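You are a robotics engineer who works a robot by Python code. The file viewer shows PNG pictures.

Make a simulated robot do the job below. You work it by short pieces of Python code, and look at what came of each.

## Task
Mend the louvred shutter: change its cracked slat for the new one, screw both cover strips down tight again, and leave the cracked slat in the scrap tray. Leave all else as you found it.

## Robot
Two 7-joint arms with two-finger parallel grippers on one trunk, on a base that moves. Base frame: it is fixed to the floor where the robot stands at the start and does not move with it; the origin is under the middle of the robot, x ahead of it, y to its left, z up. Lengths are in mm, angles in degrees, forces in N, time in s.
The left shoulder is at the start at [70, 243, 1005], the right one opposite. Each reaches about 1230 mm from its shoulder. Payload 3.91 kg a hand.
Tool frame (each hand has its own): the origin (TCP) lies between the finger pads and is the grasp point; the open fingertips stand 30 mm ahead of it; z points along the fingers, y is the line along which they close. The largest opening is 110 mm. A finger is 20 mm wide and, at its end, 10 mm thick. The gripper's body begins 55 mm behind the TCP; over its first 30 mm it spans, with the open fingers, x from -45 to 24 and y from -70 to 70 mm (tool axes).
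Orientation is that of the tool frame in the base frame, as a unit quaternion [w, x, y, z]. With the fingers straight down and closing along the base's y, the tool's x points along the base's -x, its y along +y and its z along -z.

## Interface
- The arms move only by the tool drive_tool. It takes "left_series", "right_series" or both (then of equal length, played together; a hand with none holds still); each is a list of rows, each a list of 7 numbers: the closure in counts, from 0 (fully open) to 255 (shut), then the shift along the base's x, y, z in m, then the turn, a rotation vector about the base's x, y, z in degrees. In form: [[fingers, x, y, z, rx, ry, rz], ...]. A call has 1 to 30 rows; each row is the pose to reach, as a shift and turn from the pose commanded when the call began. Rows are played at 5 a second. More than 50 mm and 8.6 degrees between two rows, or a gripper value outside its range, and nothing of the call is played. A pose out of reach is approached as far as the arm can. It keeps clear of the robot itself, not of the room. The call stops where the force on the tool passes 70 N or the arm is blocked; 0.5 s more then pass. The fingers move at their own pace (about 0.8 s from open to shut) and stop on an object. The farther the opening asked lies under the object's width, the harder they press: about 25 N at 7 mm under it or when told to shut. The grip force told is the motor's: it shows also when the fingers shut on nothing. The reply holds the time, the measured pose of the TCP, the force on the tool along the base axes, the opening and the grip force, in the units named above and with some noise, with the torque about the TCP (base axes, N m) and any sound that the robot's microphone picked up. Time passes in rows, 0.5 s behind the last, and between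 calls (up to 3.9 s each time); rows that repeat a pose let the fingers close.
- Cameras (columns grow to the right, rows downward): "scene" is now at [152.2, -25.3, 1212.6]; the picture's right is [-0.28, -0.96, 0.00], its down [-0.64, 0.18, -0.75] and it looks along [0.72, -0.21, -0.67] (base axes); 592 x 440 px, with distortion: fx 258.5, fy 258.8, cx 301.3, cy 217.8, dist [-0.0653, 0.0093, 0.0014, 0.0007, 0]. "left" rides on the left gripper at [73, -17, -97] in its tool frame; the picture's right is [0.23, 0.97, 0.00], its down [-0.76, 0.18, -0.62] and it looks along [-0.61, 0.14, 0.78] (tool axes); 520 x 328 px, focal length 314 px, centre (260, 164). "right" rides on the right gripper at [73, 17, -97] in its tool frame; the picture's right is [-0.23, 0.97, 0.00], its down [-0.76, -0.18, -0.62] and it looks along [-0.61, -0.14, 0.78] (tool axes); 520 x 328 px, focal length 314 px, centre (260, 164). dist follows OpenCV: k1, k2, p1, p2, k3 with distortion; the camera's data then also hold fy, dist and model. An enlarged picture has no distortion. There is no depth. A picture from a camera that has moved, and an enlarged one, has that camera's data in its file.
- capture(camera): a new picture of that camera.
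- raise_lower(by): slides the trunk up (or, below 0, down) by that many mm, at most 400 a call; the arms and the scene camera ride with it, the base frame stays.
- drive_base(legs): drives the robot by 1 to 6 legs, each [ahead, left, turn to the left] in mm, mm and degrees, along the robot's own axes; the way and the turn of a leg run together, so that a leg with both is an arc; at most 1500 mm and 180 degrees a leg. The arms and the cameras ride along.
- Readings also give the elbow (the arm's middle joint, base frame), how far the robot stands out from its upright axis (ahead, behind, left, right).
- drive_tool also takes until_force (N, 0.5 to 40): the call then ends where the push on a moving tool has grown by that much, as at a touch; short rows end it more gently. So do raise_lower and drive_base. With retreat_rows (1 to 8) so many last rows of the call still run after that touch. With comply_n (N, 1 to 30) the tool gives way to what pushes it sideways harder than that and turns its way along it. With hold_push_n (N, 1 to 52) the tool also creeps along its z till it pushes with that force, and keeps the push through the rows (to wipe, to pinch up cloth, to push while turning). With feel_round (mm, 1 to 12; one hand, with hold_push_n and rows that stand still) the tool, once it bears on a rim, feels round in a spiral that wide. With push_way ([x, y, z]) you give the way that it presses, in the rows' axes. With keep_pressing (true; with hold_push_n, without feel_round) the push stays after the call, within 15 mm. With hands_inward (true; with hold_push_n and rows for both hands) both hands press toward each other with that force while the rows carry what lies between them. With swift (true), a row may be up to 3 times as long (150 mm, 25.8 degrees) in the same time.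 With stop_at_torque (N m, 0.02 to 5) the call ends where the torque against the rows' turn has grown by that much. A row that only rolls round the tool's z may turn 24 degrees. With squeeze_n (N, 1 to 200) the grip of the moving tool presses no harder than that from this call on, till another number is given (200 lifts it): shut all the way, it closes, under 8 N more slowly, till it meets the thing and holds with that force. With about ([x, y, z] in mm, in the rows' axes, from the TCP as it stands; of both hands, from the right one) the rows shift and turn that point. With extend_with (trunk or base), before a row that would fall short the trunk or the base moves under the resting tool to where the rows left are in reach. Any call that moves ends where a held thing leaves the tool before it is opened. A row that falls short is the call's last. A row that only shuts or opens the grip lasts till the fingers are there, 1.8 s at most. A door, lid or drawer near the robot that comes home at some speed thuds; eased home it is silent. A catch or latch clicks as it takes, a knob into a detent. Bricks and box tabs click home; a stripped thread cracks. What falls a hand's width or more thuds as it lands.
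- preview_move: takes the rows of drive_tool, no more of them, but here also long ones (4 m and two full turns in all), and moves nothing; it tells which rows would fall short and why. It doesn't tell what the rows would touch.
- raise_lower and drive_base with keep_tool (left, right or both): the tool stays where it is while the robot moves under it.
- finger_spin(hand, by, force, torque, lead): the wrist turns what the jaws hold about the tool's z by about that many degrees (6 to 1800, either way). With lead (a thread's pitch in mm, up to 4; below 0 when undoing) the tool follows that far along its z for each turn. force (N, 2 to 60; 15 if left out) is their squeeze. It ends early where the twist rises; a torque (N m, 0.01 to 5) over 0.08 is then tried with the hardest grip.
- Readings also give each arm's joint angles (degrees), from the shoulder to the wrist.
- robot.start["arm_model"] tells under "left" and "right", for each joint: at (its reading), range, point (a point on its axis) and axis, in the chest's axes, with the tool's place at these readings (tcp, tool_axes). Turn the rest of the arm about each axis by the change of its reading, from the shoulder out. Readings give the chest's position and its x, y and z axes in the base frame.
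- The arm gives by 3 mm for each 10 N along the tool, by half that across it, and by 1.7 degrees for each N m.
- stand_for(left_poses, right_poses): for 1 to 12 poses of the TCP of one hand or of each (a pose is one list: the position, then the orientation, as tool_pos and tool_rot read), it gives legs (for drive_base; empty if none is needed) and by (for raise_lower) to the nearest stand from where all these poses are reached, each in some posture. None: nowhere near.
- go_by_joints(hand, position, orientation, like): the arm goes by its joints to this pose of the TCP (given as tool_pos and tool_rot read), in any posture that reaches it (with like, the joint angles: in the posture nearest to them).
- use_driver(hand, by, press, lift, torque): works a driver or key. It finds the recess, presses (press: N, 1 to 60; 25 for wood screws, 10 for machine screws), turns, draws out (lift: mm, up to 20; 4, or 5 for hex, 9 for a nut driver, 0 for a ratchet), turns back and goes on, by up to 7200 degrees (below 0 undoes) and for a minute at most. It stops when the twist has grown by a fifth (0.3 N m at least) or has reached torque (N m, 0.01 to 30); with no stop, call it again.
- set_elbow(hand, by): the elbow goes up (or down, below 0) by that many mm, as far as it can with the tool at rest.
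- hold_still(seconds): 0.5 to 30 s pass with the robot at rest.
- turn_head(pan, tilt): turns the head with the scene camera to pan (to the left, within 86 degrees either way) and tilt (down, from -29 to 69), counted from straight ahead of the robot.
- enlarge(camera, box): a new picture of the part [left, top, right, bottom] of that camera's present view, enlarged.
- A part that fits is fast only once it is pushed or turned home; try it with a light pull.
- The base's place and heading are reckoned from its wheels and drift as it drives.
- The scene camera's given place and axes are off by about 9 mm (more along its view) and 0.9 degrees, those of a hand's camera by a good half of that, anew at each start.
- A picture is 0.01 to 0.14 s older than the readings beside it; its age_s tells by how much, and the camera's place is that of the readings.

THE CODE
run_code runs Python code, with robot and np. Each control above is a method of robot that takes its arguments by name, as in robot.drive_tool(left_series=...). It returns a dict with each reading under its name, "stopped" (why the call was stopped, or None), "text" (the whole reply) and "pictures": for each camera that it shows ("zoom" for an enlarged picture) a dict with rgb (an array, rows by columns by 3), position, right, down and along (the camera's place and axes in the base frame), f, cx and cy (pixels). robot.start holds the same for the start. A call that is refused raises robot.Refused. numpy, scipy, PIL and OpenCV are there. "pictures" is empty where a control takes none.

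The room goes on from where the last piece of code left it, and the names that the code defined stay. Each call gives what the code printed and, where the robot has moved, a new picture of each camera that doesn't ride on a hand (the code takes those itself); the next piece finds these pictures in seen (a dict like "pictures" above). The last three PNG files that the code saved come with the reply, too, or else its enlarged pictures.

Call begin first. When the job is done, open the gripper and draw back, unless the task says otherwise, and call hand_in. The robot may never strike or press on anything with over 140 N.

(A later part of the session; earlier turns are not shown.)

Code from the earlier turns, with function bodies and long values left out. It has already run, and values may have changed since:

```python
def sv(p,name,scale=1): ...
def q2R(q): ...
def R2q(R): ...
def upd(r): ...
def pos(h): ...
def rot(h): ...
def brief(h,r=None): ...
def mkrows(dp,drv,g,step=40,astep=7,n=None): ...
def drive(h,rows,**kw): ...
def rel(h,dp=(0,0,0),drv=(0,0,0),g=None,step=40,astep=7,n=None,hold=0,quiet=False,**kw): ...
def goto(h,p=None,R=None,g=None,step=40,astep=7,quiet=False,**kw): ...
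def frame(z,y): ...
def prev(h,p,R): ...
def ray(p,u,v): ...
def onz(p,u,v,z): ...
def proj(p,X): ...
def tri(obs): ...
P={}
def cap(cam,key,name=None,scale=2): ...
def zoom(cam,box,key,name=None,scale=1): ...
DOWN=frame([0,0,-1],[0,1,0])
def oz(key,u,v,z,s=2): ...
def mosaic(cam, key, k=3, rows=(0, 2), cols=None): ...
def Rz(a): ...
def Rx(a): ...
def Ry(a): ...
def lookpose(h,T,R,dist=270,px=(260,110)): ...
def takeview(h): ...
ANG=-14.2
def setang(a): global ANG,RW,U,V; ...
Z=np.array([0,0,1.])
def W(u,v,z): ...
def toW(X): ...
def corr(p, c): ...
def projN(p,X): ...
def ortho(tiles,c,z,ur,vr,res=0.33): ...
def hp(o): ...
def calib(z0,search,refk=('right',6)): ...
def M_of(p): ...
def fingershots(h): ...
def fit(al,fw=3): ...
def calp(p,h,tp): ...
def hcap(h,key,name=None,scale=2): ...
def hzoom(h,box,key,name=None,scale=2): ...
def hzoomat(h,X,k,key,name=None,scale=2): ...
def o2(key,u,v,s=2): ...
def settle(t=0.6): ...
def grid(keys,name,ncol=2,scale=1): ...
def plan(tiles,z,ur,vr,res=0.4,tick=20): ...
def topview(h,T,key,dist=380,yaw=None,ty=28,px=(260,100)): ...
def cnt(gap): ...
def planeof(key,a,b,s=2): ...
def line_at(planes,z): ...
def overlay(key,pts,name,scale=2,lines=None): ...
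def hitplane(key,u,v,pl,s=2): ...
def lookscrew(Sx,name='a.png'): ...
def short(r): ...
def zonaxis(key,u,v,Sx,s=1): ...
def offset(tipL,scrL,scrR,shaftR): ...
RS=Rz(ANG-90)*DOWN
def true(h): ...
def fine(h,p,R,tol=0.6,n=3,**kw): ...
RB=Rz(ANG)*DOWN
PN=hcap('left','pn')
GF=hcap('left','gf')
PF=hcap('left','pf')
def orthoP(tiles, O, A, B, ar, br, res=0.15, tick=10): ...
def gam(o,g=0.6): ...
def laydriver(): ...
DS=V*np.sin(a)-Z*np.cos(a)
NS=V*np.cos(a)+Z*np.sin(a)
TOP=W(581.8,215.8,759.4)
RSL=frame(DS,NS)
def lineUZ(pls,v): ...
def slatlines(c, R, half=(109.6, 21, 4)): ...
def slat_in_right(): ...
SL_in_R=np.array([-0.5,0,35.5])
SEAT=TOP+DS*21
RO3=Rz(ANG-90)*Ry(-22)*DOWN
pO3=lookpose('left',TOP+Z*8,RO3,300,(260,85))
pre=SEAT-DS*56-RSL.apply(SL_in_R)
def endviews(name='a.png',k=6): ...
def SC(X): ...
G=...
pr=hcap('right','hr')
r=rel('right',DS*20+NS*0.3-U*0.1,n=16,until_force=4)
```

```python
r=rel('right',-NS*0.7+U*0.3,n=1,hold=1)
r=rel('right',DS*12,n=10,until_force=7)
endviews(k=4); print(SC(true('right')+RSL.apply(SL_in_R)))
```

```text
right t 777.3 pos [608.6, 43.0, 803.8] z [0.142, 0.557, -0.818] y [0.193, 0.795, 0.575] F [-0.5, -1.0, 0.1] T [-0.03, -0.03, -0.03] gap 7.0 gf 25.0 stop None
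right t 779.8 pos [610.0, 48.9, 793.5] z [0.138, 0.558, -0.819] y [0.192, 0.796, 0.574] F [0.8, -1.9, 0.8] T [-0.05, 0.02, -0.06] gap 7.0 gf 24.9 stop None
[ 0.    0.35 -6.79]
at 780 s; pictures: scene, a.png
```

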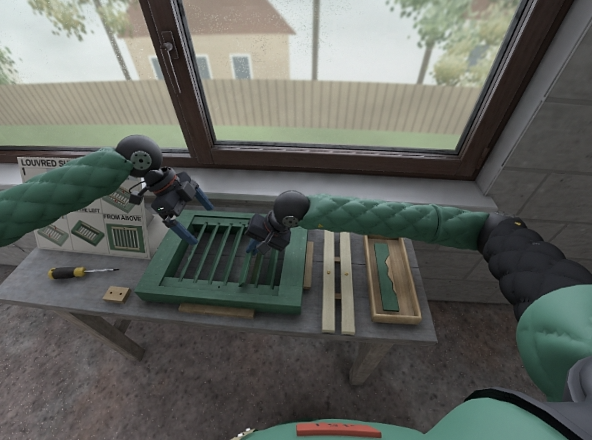

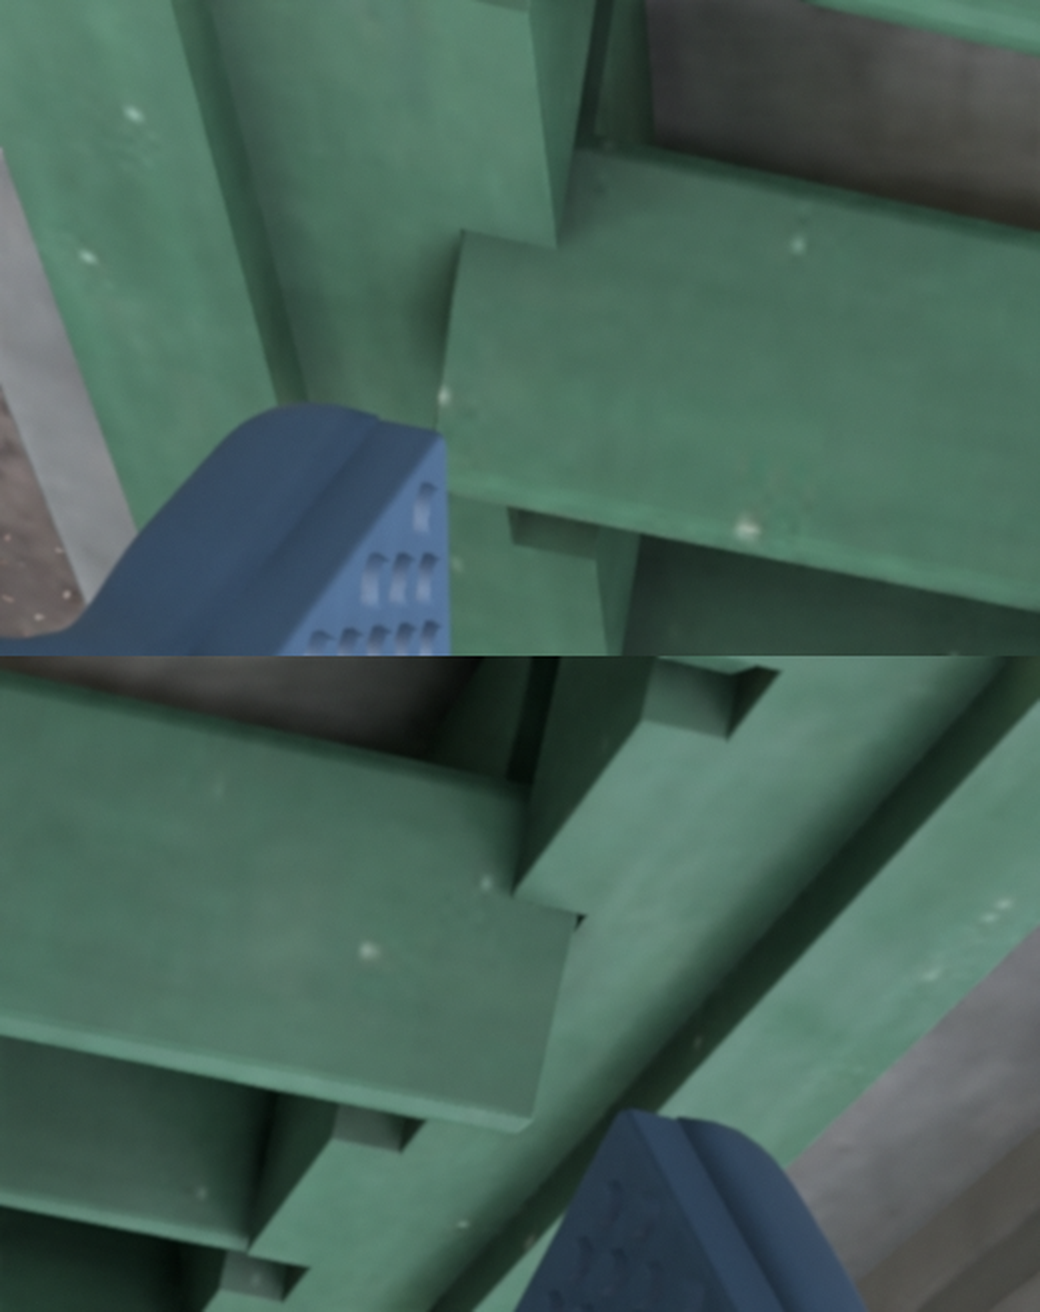

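```python
r=rel('right',DS*22-NS*0.3,n=14,until_force=8); print(SC(true('right')+RSL.apply(SL_in_R)))
if not r['stopped']:
    r=rel('right',DS*11,n=11,until_force=8); print(SC(true('right')+RSL.apply(SL_in_R)))
endviews(k=4)
```

```text
right t 782.9 pos [613.6, 59.9, 776.1] z [0.138, 0.558, -0.819] y [0.192, 0.796, 0.574] F [0.5, 0.8, 0.0] T [-0.02, -0.03, -0.01] gap 7.0 gf 25.1 stop None
[ 1.23 -0.09 14.03]
right t 785.8 pos [614.4, 64.5, 770.3] z [0.14, 0.557, -0.818] y [0.193, 0.795, 0.575] F [-0.4, -0.6, 0.5] T [-0.04, 0.01, 0.07] gap 7.0 gf 25.0 stop stopped in row 11 (right hand): the force on the tool changed by as much as was asked; the commanded pose now lies on the row's line, as far along as the tool got
[-0.17 -0.5  22.08]
at 786 s; pictures: scene, a.png
```

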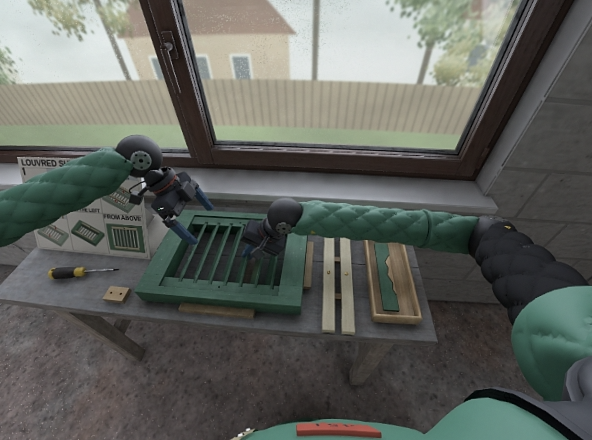

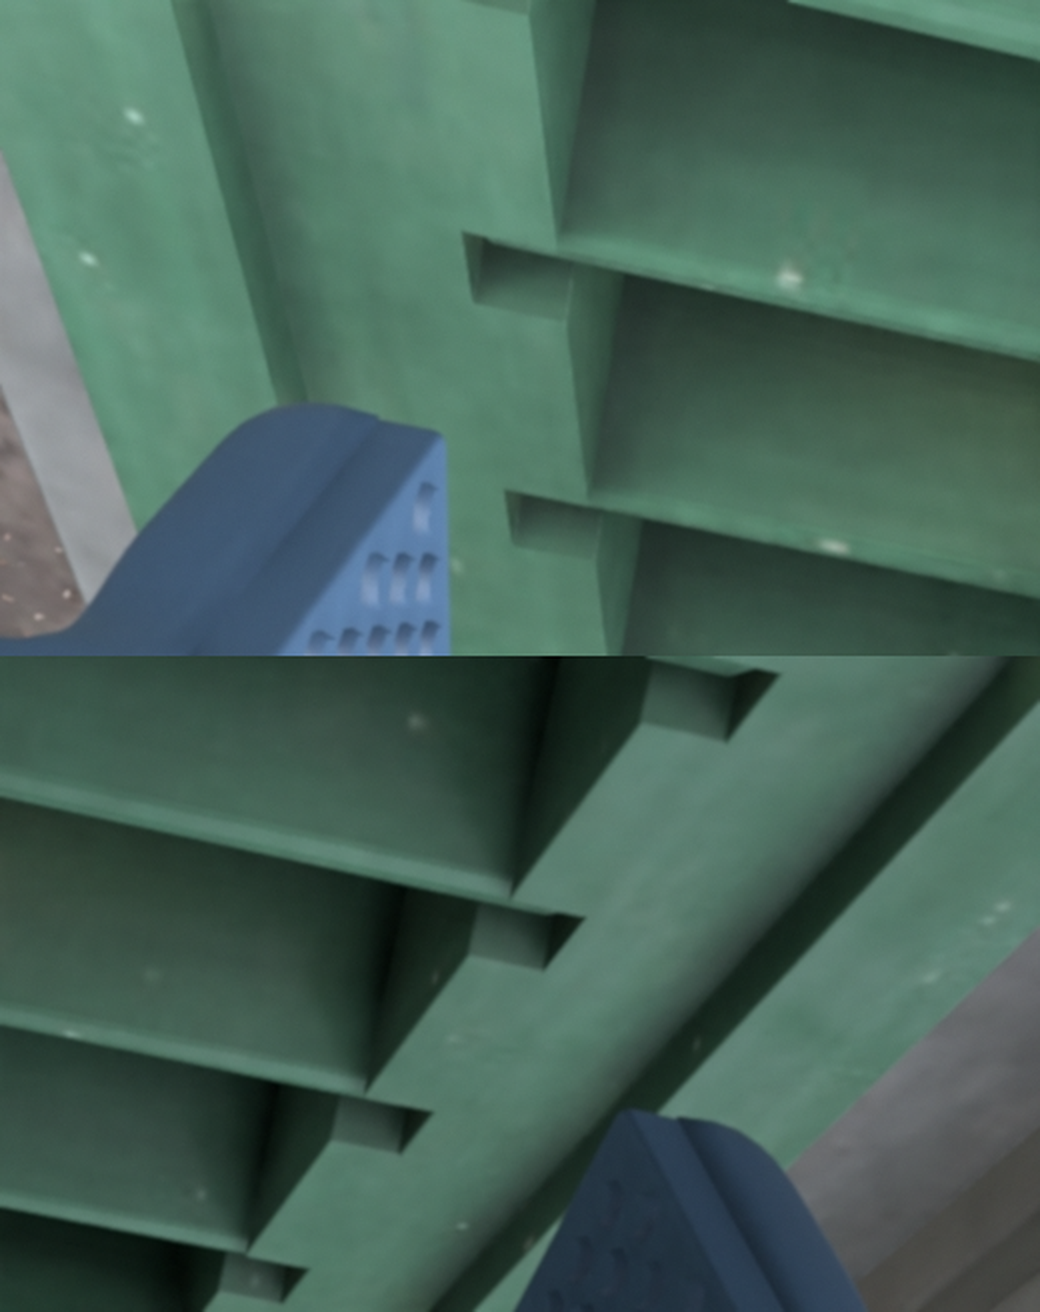

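```python
r=rel('right',g=cnt(18),n=1,hold=3)
r=rel('right',-DS*30,n=8,until_force=5)
r=rel('right',-DS*80,step=20)
endviews('a.png',k=4)
r=goto('right',[560,-300,1050],DOWN,g=0)
r=goto('right',[470,-560,1100],DOWN)
r=goto('left',W(560,200,950),RS,g=cnt(38))
pf=PF['toolp'].copy(); pn=PN['toolp'].copy()
r=goto('left',pf+Z*120,RB); 
r=goto('left',pf+Z*30,RB,step=15,until_force=4)
fine('left',pf+Z*20,RB,n=2)
p=hcap('left','t'); top=pf-Z*23
overlay('t',[top+Z*3.8],'b.png',lines=[(top+V*s*16-U*100,top+V*s*16+U*100) for s in (-1,1)])
```

```text
right t 786.9 pos [614.7, 64.6, 770.4] z [0.138, 0.558, -0.819] y [0.192, 0.796, 0.574] F [0.3, -0.3, 0.6] T [-0.03, -0.01, 0.02] gap 18.0 gf 0.1 stop None
right t 788.9 pos [610.8, 47.5, 793.6] z [0.138, 0.558, -0.819] y [0.192, 0.796, 0.574] F [-0.3, 0.6, 0.0] T [-0.01, 0.05, 0.01] gap 18.0 gf 0.0 stop None
right t 790.2 pos [600.5, 3.0, 858.7] z [0.14, 0.556, -0.82] y [0.195, 0.796, 0.573] F [0.4, 0.7, -0.6] T [0.02, 0.02, 0.03] gap 18.0 gf 0.1 stop None
right t 792.7 pos [560.4, -301.3, 1051.2] z [-0.01, 0.004, -1.0] y [0.0, 1.0, 0.004] F [0.2, -0.1, -0.1] T [-0.01, -0.03, 0.02] gap 110.0 gf 0.1 stop None
right t 795.3 pos [469.3, -557.5, 1099.7] z [0.0, -0.002, -1.0] y [-0.002, 1.0, -0.002] F [-0.3, -0.4, 0.5] T [0.0, 0.02, 0.01] gap 110.0 gf 0.0 stop None
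left t 796.7 pos [591.1, 63.2, 950.6] z [0.006, -0.001, -1.0] y [0.971, -0.239, 0.006] F [-0.2, -0.3, -0.6] T [0.02, 0.01, 0.0] gap 37.7 gf 0.1 stop None
left t 800.3 pos [520.6, -147.0, 891.3] z [0.002, -0.004, -1.0] y [0.236, 0.972, -0.004] F [-0.7, -0.2, -0.7] T [0.0, 0.03, -0.02] gap 37.7 gf 0.0 stop None
left t 804.3 pos [521.7, -146.7, 801.4] z [-0.002, -0.002, -1.0] y [0.236, 0.972, -0.002] F [1.1, 1.3, -0.1] T [0.0, 0.03, 0.0] gap 37.7 gf 0.0 stop None
fine err [-0.59 -0.05 -1.27] [-0.48 -0.09 -0.04] F [-0.4, -0.5, 0.5]
at 807 s; pictures: scene, a.png, b.png
```

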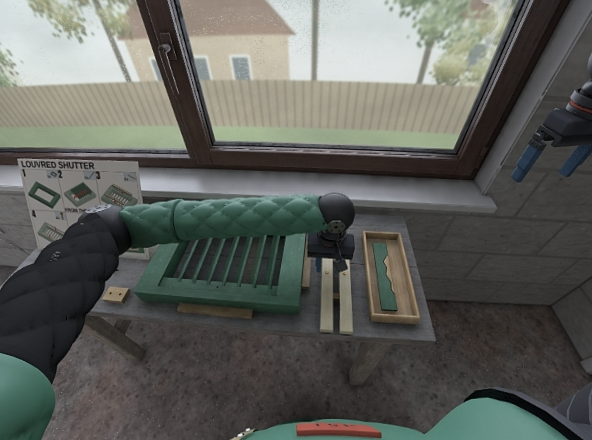

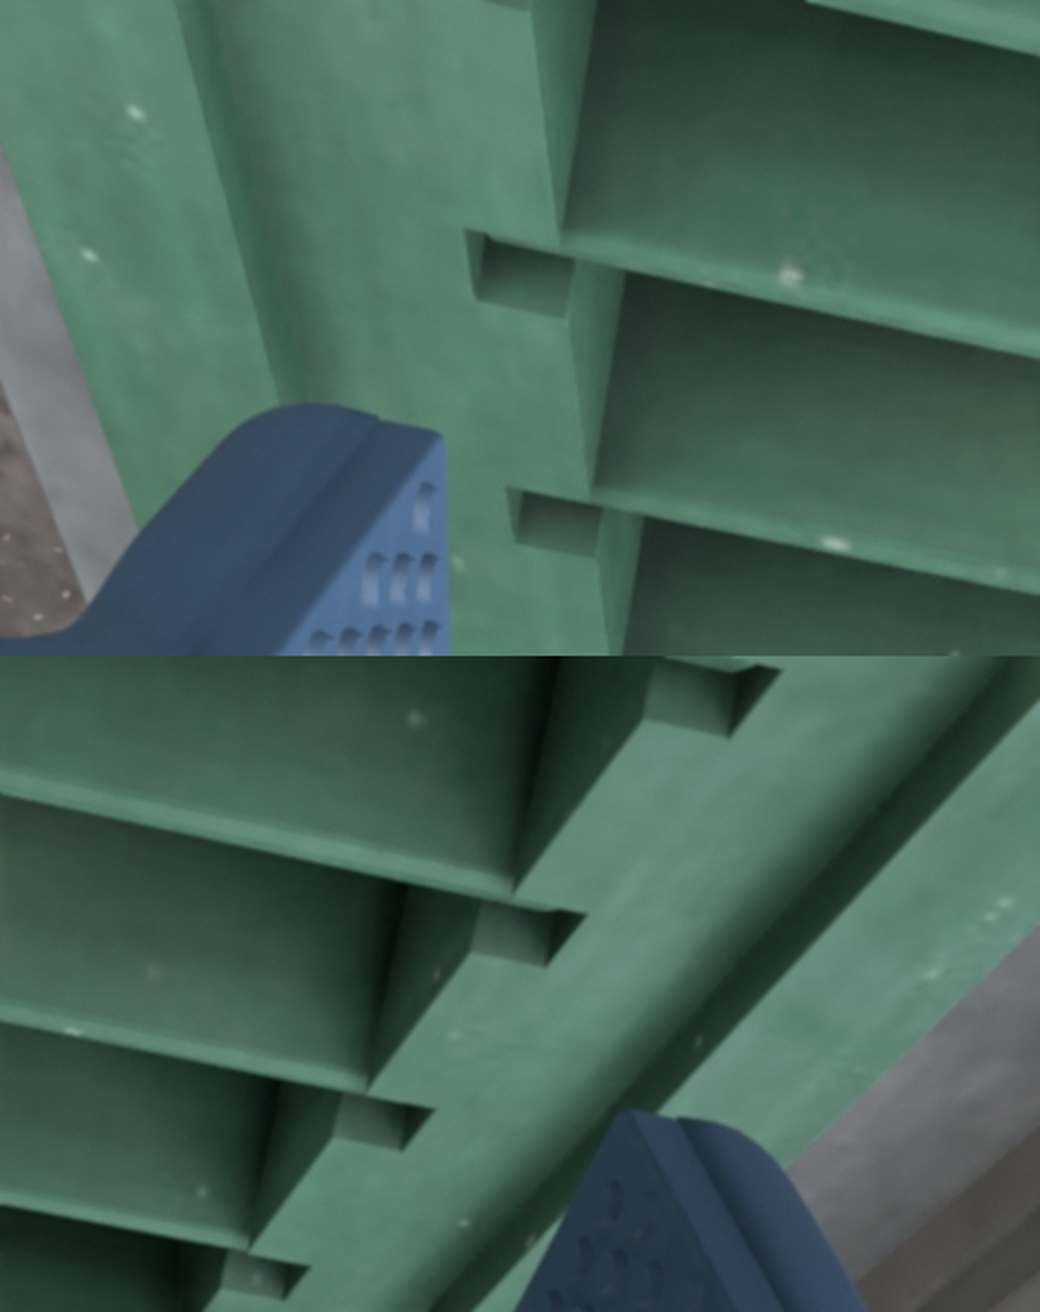

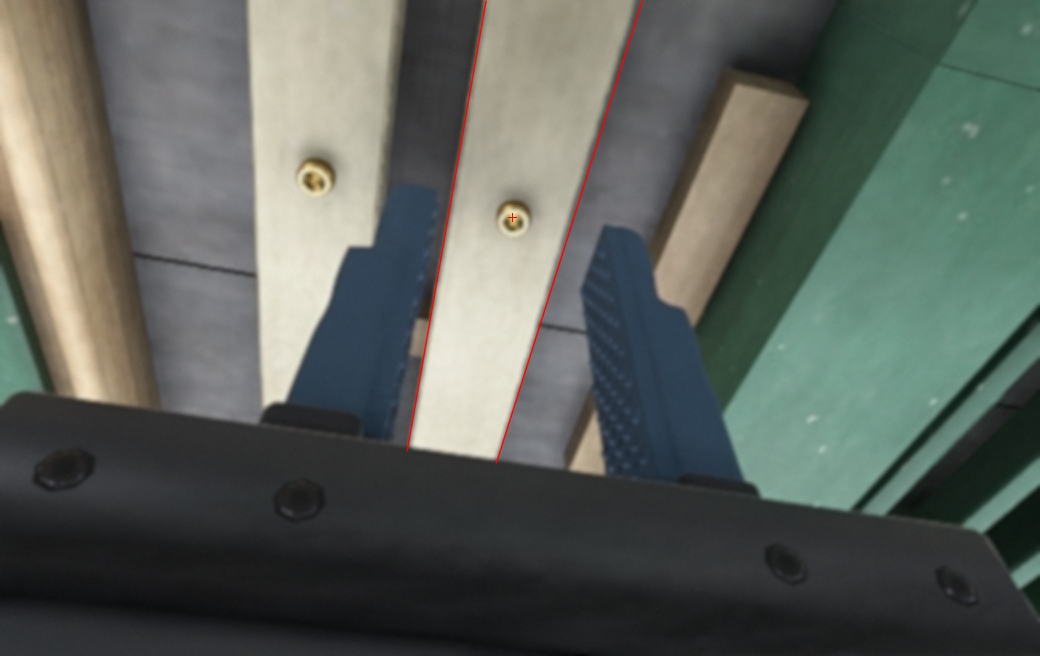

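```python
e=pf+Z*1.0-true('left'); print(toW(e))
r=rel('left',[e[0]*0.5,e[1]*0.5,e[2]],n=8,until_force=4)
assert not r['stopped']
r=rel('left',g=255,n=1,hold=4)
settle(); g2=hcap('left','gf2'); print(toW(g2['toolp']-pf))
r=rel('left',Z*12,n=4,until_force=6); r=rel('left',Z*85,step=15)
r=goto('left',W(542,100,880),Rz(ANG-45)*DOWN,step=20,astep=5)
r=goto('left',W(560,200,880),RS,step=20,astep=5)
gf=GF['toolp'].copy()
r=goto('left',gf+Z*70,RS,step=20)
r=goto('left',gf+Z*24,RS,step=10,until_force=4)
RO4=Rz(ANG+40)*Ry(-10)*DOWN
pO4=lookpose('right',W(697,140,770),RO4,330,(260,80)); print(toW(pO4)); prev('right',pO4,RO4)
hcap('left','t'); grid(['gf2','t','pf','gf'],'a.png')
```

```text
[ -0.59  -0.05 -20.27]
left t 809.2 pos [521.7, -147.1, 771.8] z [-0.003, 0.008, -1.0] y [0.238, 0.971, 0.007] F [-0.3, -0.3, 0.0] T [-0.02, 0.01, -0.01] gap 37.7 gf 0.0 stop None
left t 810.8 pos [521.5, -147.1, 772.3] z [-0.003, 0.01, -1.0] y [0.238, 0.971, 0.009] F [0.2, -0.9, 0.4] T [0.03, 0.0, 0.01] gap 30.7 gf 25.2 stop None
[ 0.27 -0.52  1.4 ]
left t 812.6 pos [520.8, -147.3, 782.3] z [-0.003, 0.01, -1.0] y [0.238, 0.971, 0.009] F [0.3, -0.1, -0.7] T [0.02, 0.0, -0.01] gap 30.7 gf 24.5 stop None
left t 814.2 pos [520.5, -145.8, 867.6] z [-0.003, 0.008, -1.0] y [0.238, 0.971, 0.007] F [-0.9, 0.6, -1.4] T [0.03, 0.01, 0.03] gap 30.7 gf 24.8 stop None
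left t 816.4 pos [552.1, -32.4, 880.3] z [-0.003, -0.001, -1.0] y [0.856, 0.518, -0.003] F [-0.1, 0.2, -0.6] T [-0.02, 0.0, 0.02] gap 30.7 gf 25.0 stop None
left t 818.8 pos [590.1, 60.8, 880.0] z [-0.008, -0.003, -1.0] y [0.972, -0.236, -0.007] F [0.7, 0.5, -1.4] T [0.01, -0.01, 0.02] gap 30.7 gf 24.9 stop None
left t 820.9 pos [740.7, 96.5, 871.1] z [0.005, -0.003, -1.0] y [0.971, -0.239, 0.006] F [-0.2, 0.1, 0.1] T [0.0, 0.0, 0.03] gap 30.7 gf 25.2 stop None
left t 823.3 pos [739.7, 97.6, 824.9] z [-0.002, -0.001, -1.0] y [0.971, -0.239, -0.001] F [-0.7, 0.2, -1.5] T [0.0, -0.03, 0.01] gap 30.7 gf 24.7 stop None
[619.37  91.59 962.57]
every row is in reach
at 823 s; pictures: scene, a.png
```

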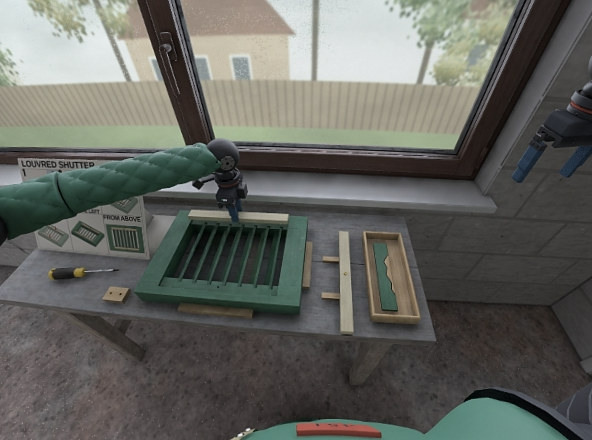

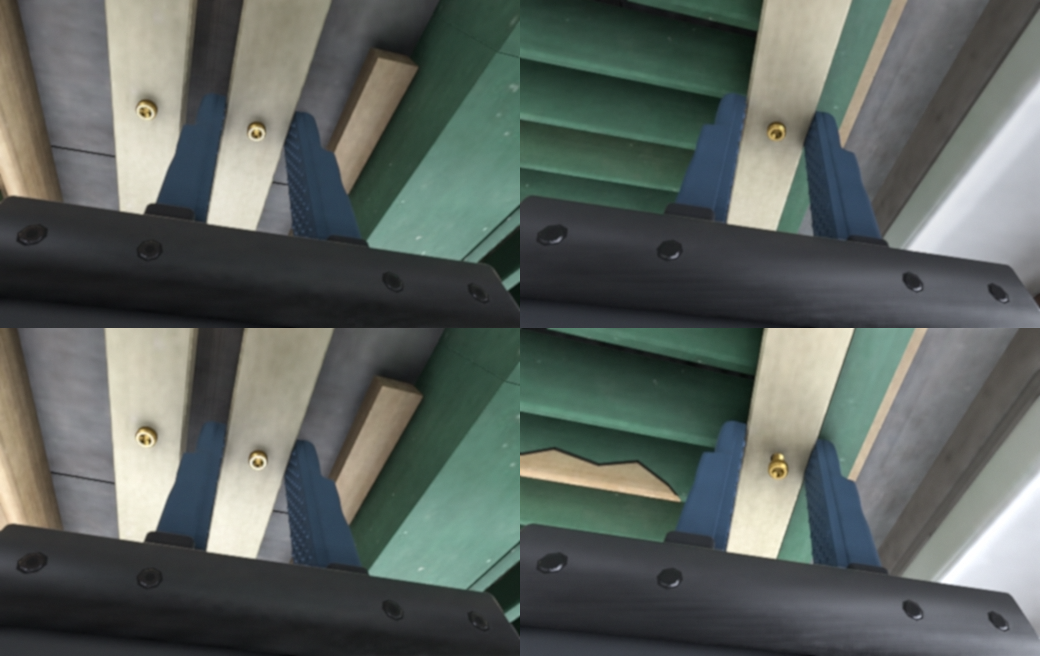

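```python
RO4=Rz(ANG+10)*Ry(-22)*DOWN
pO4=lookpose('right',W(697,150,770),RO4,330,(260,80)); print(toW(pO4))
r=goto('right',pO4+[0,-100,60],RO4); r=goto('right',pO4,RO4,step=20)
r=rel('left',-Z*9,n=3,until_force=3)
settle(); print(toW(true('left')-gf))
hzoomat('right',W(697,112,770),6,'e1'); hzoomat('right',W(697,270,768),6,'e2')
ps=cap('scene','sc')
def szoom(X,k,key):
    c=proj(P['sc'],X); w,h=296/k,220/k; return zoom('scene',[c[0]-w,c[1]-h,c[0]+w,c[1]+h],key)
szoom(W(697,428,770),12,'e3'); szoom(W(697,268,770),12,'e4')
grid(['e1','e2'],'a.png',ncol=1,scale=2); grid(['e3','e4'],'b.png')
```

```text
[568.08 140.29 939.52]
right t 827.0 pos [586.2, -97.6, 999.0] z [0.373, -0.021, -0.928] y [0.061, 0.998, 0.002] F [-0.2, 0.6, -0.1] T [0.04, -0.04, 0.0] gap 110.0 gf 0.0 stop None
right t 828.8 pos [586.3, 1.5, 941.1] z [0.378, -0.031, -0.925] y [0.07, 0.998, -0.005] F [0.2, -0.1, 0.5] T [-0.02, 0.03, 0.01] gap 110.0 gf 0.0 stop None
left t 830.4 pos [739.3, 97.8, 817.4] z [0.0, 0.0, -1.0] y [0.971, -0.239, 0.0] F [-0.5, -0.3, -0.3] T [0.01, 0.0, -0.03] gap 30.7 gf 24.4 stop None
[-1.05  0.47 16.77]
at 831 s; pictures: scene, a.png, b.png
```

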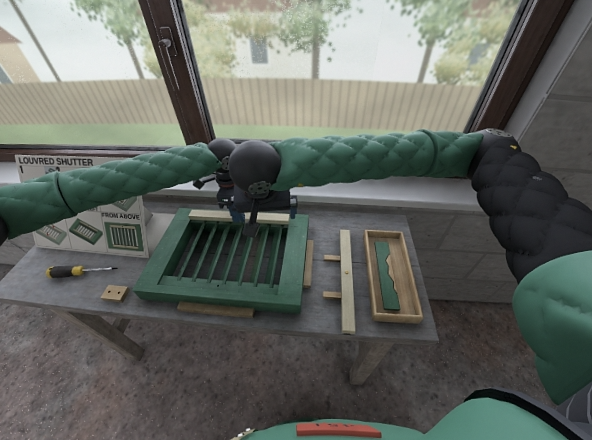

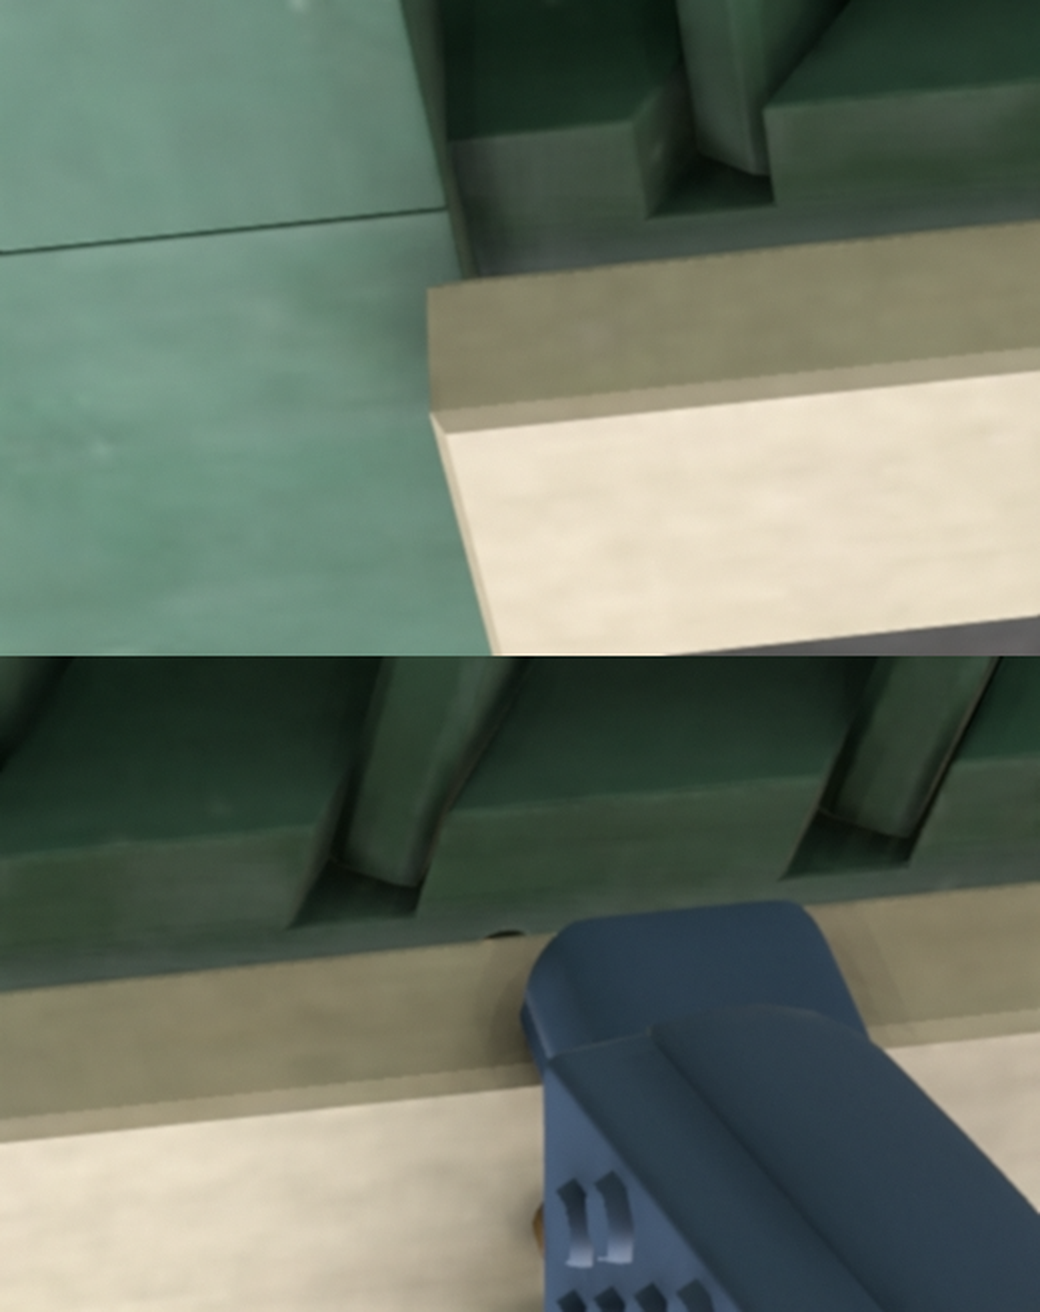

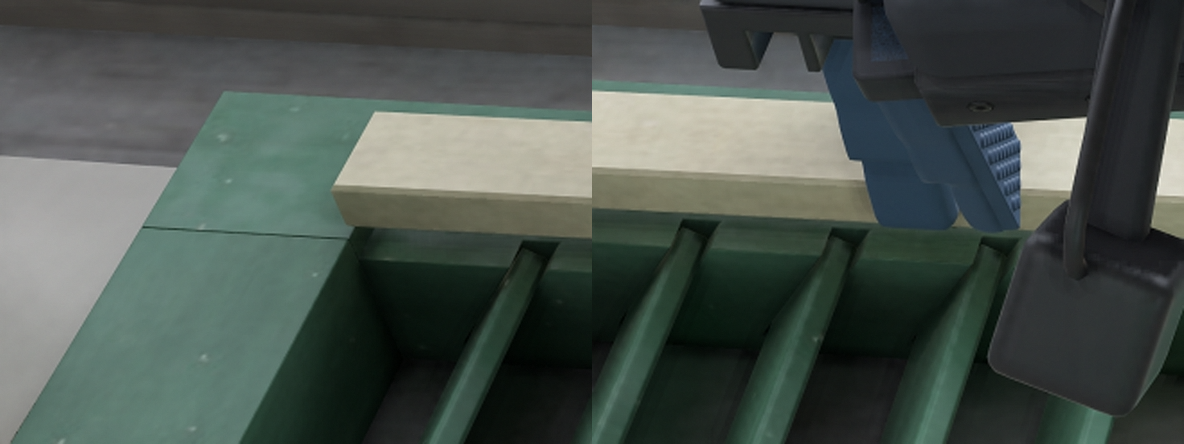

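```python
c0=toW(oz('e1',445,209,771.3)); print('recess corner',c0, 'floor edge',toW(oz('e1',450,142,762.3)))
for z in (776.5,777.7,779): print(z,toW(oz('e1',428,290,z))-c0,toW(oz('e1',1039,222,z))-c0,toW(oz('e2',0,992-656,z))-c0,toW(oz('e2',1039,884-656,z))-c0)
print('hole',toW(oz('e2',506,931-656,762.3))-c0)
pl_=hcap('left','t'); hz=hzoomat('left',pl_['toolp']-Z*20,5,'hz','a.png')
print((pl_['toolR']*RS.inv()).as_rotvec(degrees=True),(GF['toolR']*RS.inv()).as_rotvec(degrees=True),(g2['toolR']*RB.inv()).as_rotvec(degrees=True))
```

```text
recess corner [682.03 108.36 771.3 ] floor edge [683.28 108.72 762.3 ]
776.5 [ 3.5  -2.09  5.2 ] [ 2.75 47.78  5.2 ] [  1.82 113.23   5.2 ] [  1.35 197.87   5.2 ]
777.7 [ 2.35 -1.9   6.4 ] [ 1.59 47.71  6.4 ] [  0.67 112.81   6.4 ] [  0.21 197.     6.4 ]
779 [ 1.09 -1.7   7.7 ] [ 0.34 47.63  7.7 ] [ -0.57 112.36   7.7 ] [ -1.03 196.07   7.7 ]
hole [ 14.21 161.7   -9.  ]
[ 0.02  0.02 -0.02] [-0.1  -0.16 -0.08] [0.54 0.21 0.  ]
at 831 s; pictures: a.png
```

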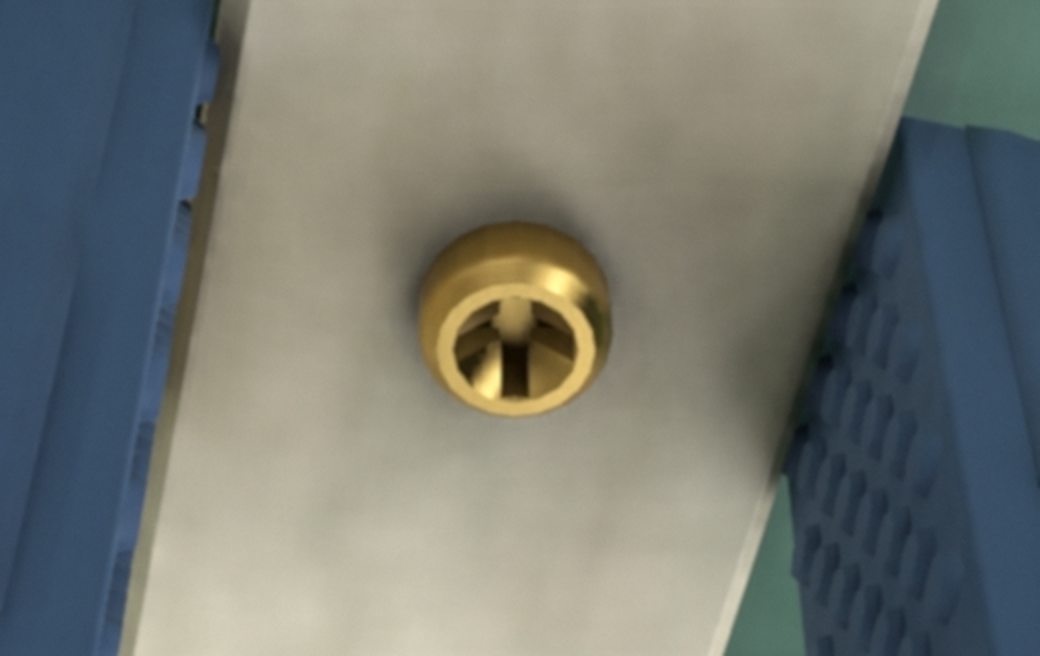

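```python
print('left tcp',toW(pl_['toolp']))
print('screw by left',toW(oz('hz',516,350,pl_['toolp'][2]-24.4+3.8)))
uf=toW(pl_['toolp'])[0]
for u,v in [(522,1010-656),(545,1066-656),(865,1040-656),(800,903-656),(570,922-656)]:
    print((u,v),[toW(hitplane('e2',u,v,(U,uu))) for uu in (uf-16,uf-26)])
print('groove',[toW(oz('e2',u,v-656,762.3)) for u,v in [(290,925),(417,915),(780,879),(908,865)]],[toW(oz('e1',u,v,762.3)) for u,v in [(647,217),(773,203),(635,122),(765,108)]])
print('strip top corner',[toW(oz('e1',448,432,z)) for z in (792,794,796)])
print('right cam',toW(P['e1']['position']))
hcap('right','t','a.png'); hcap('left','t2','b.png')
```

```text
left tcp [695.01 270.18 818.14]
screw by left [695.41 268.53 797.54]
(522, 354) [array([679.01, 259.39, 789.12]), array([669.01, 253.89, 799.23])]
(545, 410) [array([679.01, 259.51, 795.27]), array([669.01, 254.01, 805.08])]
(865, 384) [array([679.01, 284.29, 795.89]), array([669.01, 277.62, 805.68])]
(800, 247) [array([679.01, 283.97, 780.56]), array([669.01, 277.32, 791.06])]
(570, 266) [array([679.01, 265.69, 780.13]), array([669.01, 259.89, 790.65])]
groove [array([693.16, 250.72, 762.3 ]), array([693.45, 261.67, 762.3 ]), array([693.47, 292.83, 762.3 ]), array([693.34, 303.77, 762.3 ])] [array([693.46, 123.74, 762.3 ]), array([693.3 , 134.51, 762.3 ]), array([683.11, 124.07, 762.3 ]), array([683.  , 134.86, 762.3 ])]
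strip top corner [array([685.69, 107.59, 792.  ]), array([683.63, 107.92, 794.  ]), array([681.56, 108.24, 796.  ])]
right cam [ 465.7   142.04 1004.64]
at 831 s; pictures: a.png, b.png
```

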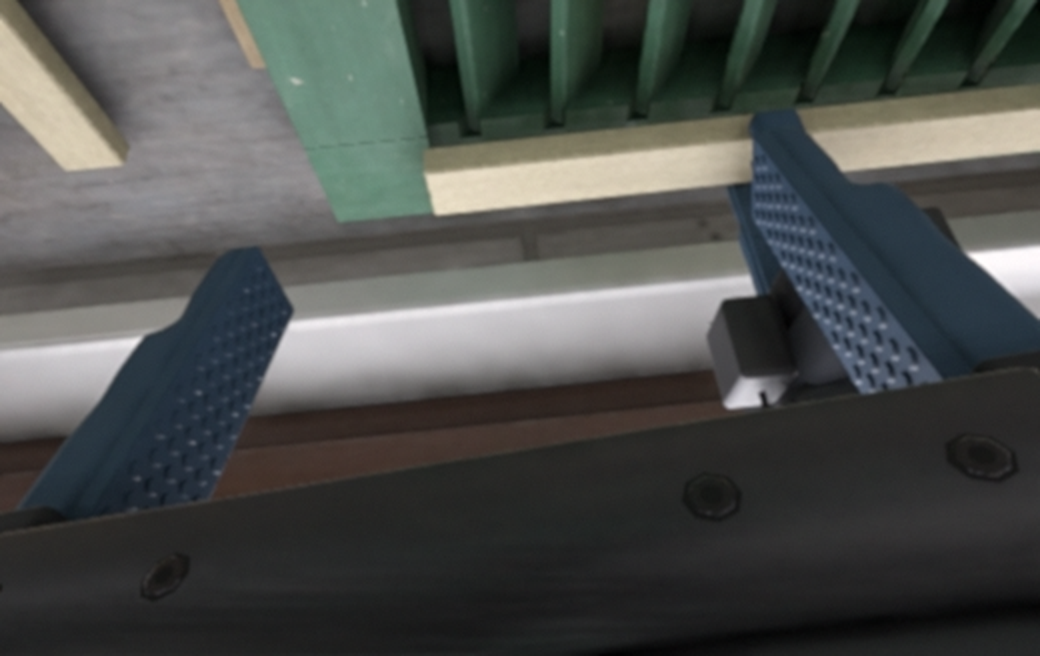

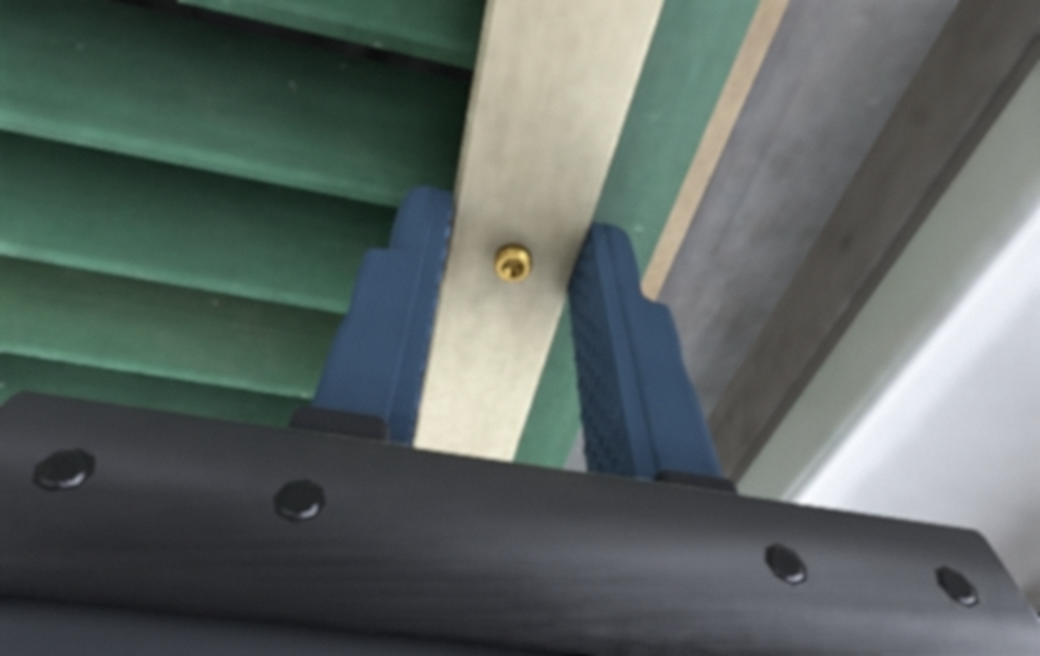

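```python
r=rel('left',V*2.4-Z*4,n=3,until_force=3)
settle(); print(toW(true('left')))
hzoomat('right',W(697,112,770),6,'e1'); hzoomat('right',W(690,330,768),6,'e2')
cap('scene','sc'); szoom(W(697,428,770),14,'e3')
grid(['e1','e2'],'a.png',ncol=1,scale=2); sv(P['e3'],'b.png',1.5)
```

```text
left t 832.0 pos [740.9, 98.8, 813.3] z [0.0, 0.0, -1.0] y [0.971, -0.239, 0.0] F [-0.4, 0.1, -1.1] T [0.0, 0.0, 0.01] gap 30.7 gf 24.9 stop None
[695.65 271.98 814.16]
at 833 s; pictures: scene, a.png, b.png
```

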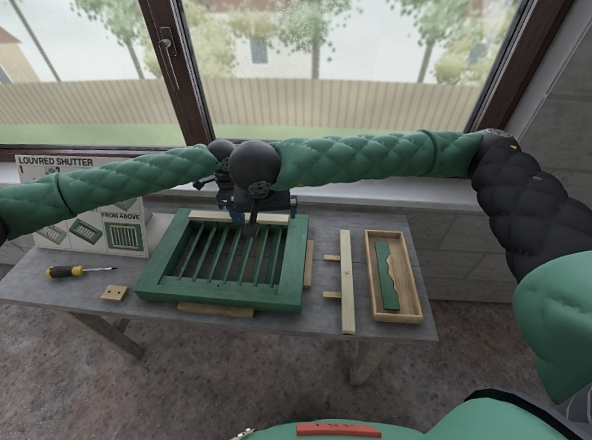

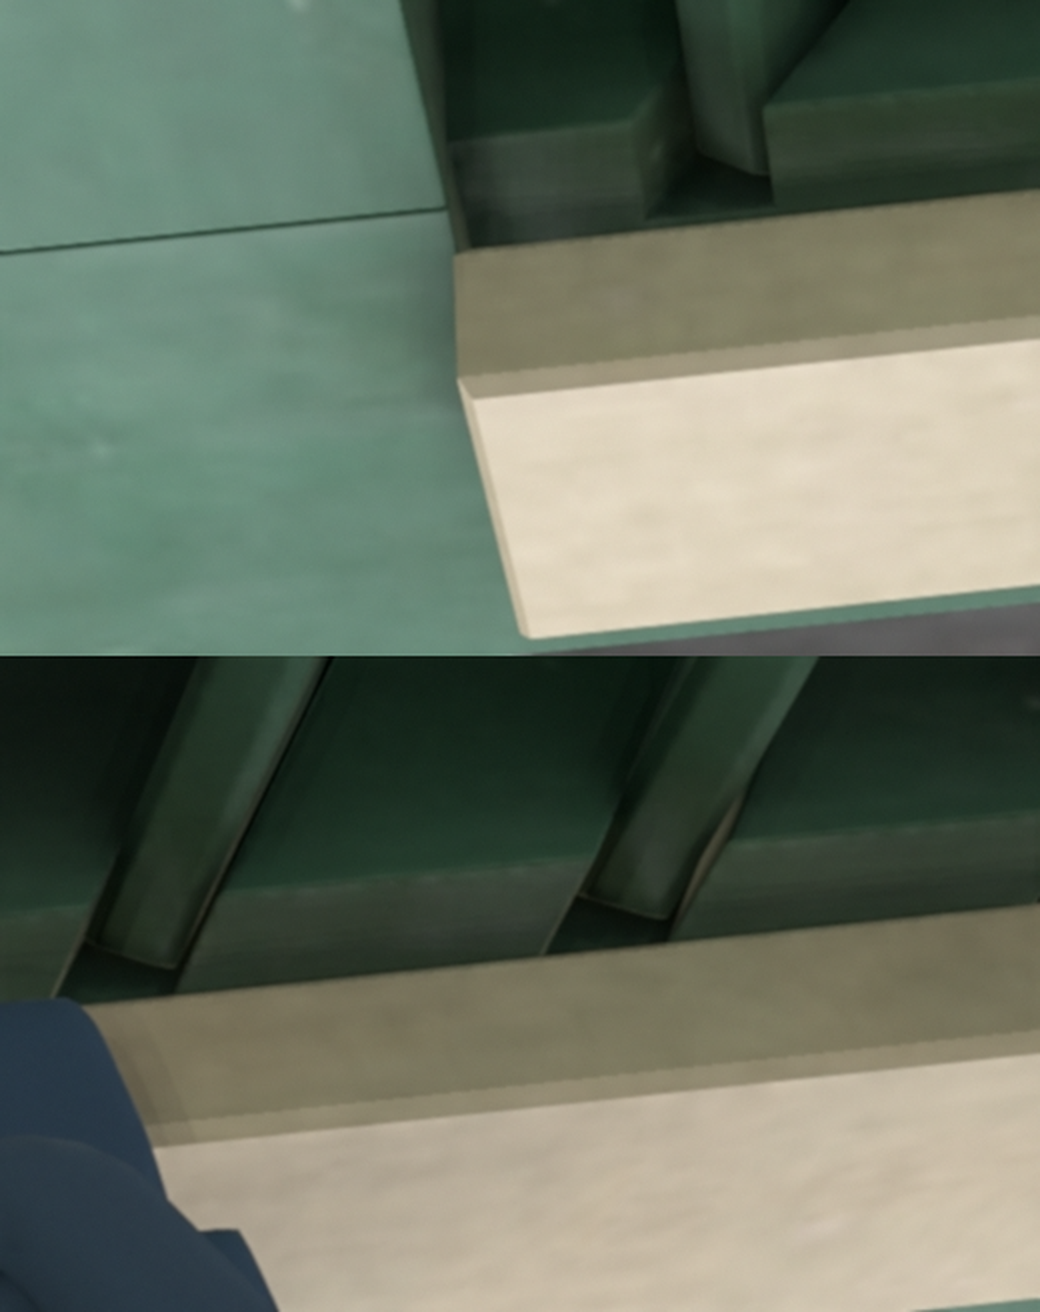

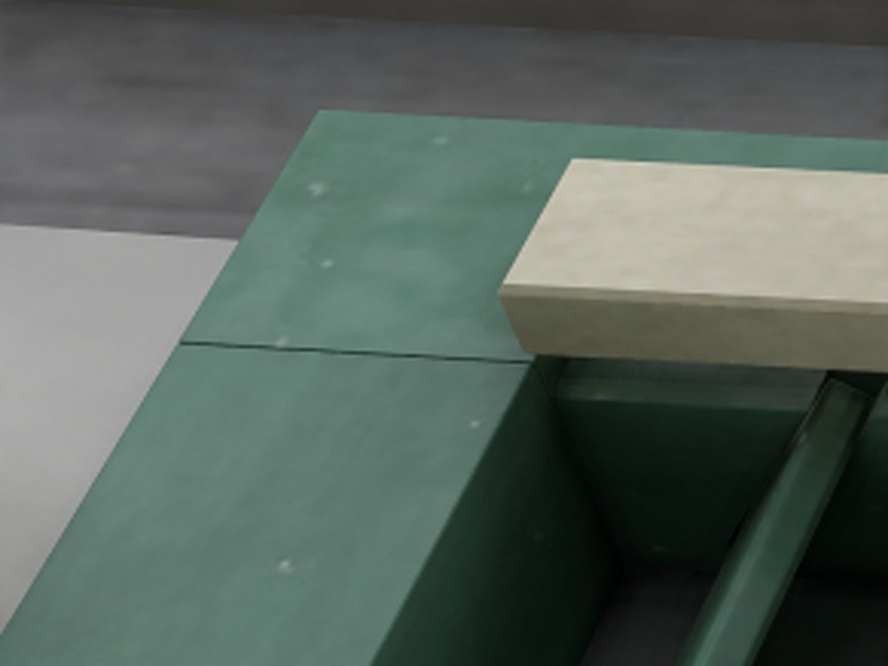

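```python
r=rel('left',-V*0.1,drv=U*0.4,n=1,hold=1)
r=rel('left',-Z*5,n=6,until_force=2.5)
settle(); brief('left'); print(toW(true('left')))
hzoomat('right',W(697,112,770),6,'e1'); hzoomat('left',pos('left')-Z*20,4,'e2')
cap('scene','sc'); szoom(W(697,428,770),14,'e3')
grid(['e1','e2','e3'],'a.png',ncol=2,scale=1)
```

```text
left t 833.3 pos [741.2, 98.4, 813.2] z [-0.001, 0.007, -1.0] y [0.971, -0.239, -0.002] F [-0.4, 0.3, -1.3] T [-0.03, -0.02, -0.02] gap 30.7 gf 25.3 stop None
left t 834.8 pos [740.0, 99.8, 808.1] z [0.001, 0.008, -1.0] y [0.971, -0.239, -0.001] F [1.3, 0.5, -1.2] T [0.0, -0.02, -0.02] gap 30.7 gf 25.3 stop None
left t 835.4 pos [740.0, 99.9, 808.2] z [-0.001, 0.007, -1.0] y [0.971, -0.239, -0.002] F [0.6, -0.3, -1.9] T [-0.01, 0.0, -0.01] gap 30.7 gf 25.2 stop None
[695.09 272.84 808.17]
at 835 s; pictures: scene, a.png
```

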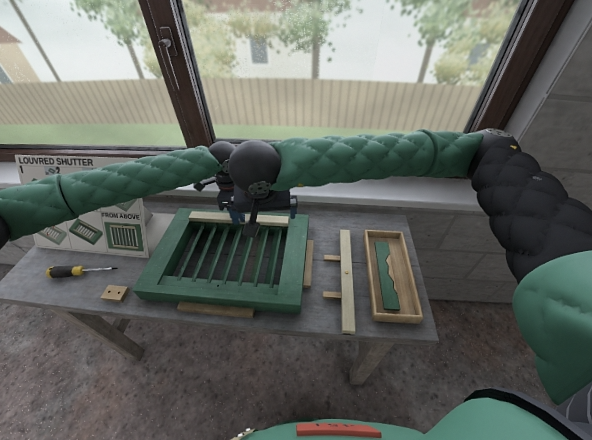

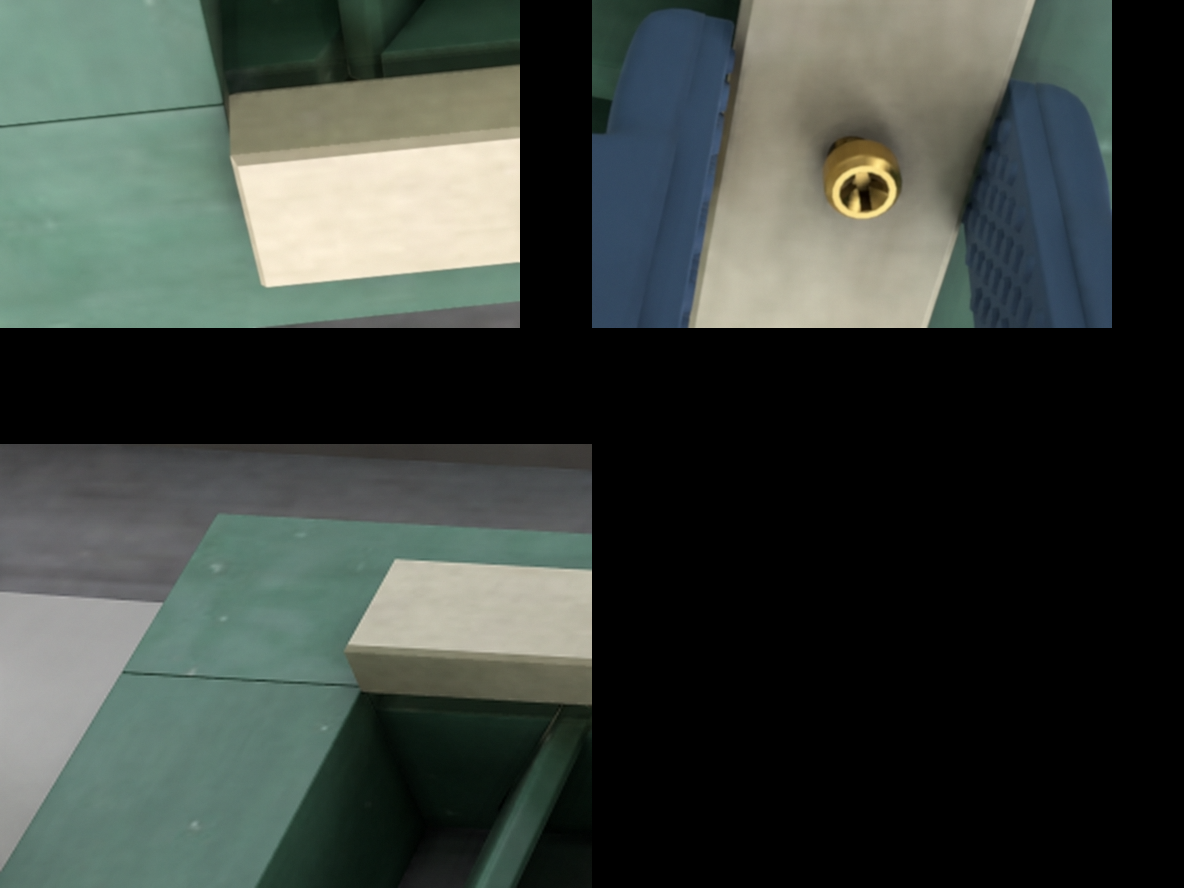

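```python
r=rel('left',-Z*10,n=10,until_force=6)
settle(); brief('left'); print(toW(true('left')))
hzoomat('right',W(697,112,770),6,'e1'); hzoomat('left',pos('left')-Z*18,4,'e2')
cap('scene','sc'); szoom(W(697,428,770),14,'e3')
grid(['e1','e2','e3'],'a.png',ncol=2,scale=1)
```

```text
left t 837.9 pos [741.1, 99.1, 801.4] z [0.008, 0.003, -1.0] y [0.971, -0.237, 0.007] F [0.9, -0.8, -1.0] T [-0.02, -0.03, 0.0] gap 30.7 gf 24.6 stop stopped in row 10 (left hand): the force on the tool changed by as much as was asked; the commanded pose now lies on the row's line, as far along as the tool got
left t 838.5 pos [741.0, 99.1, 801.4] z [0.008, 0.003, -1.0] y [0.971, -0.237, 0.007] F [1.0, 0.3, -1.5] T [-0.01, -0.06, 0.01] gap 30.7 gf 25.2 stop None
[696.28 272.19 802.13]
at 839 s; pictures: scene, a.png
```

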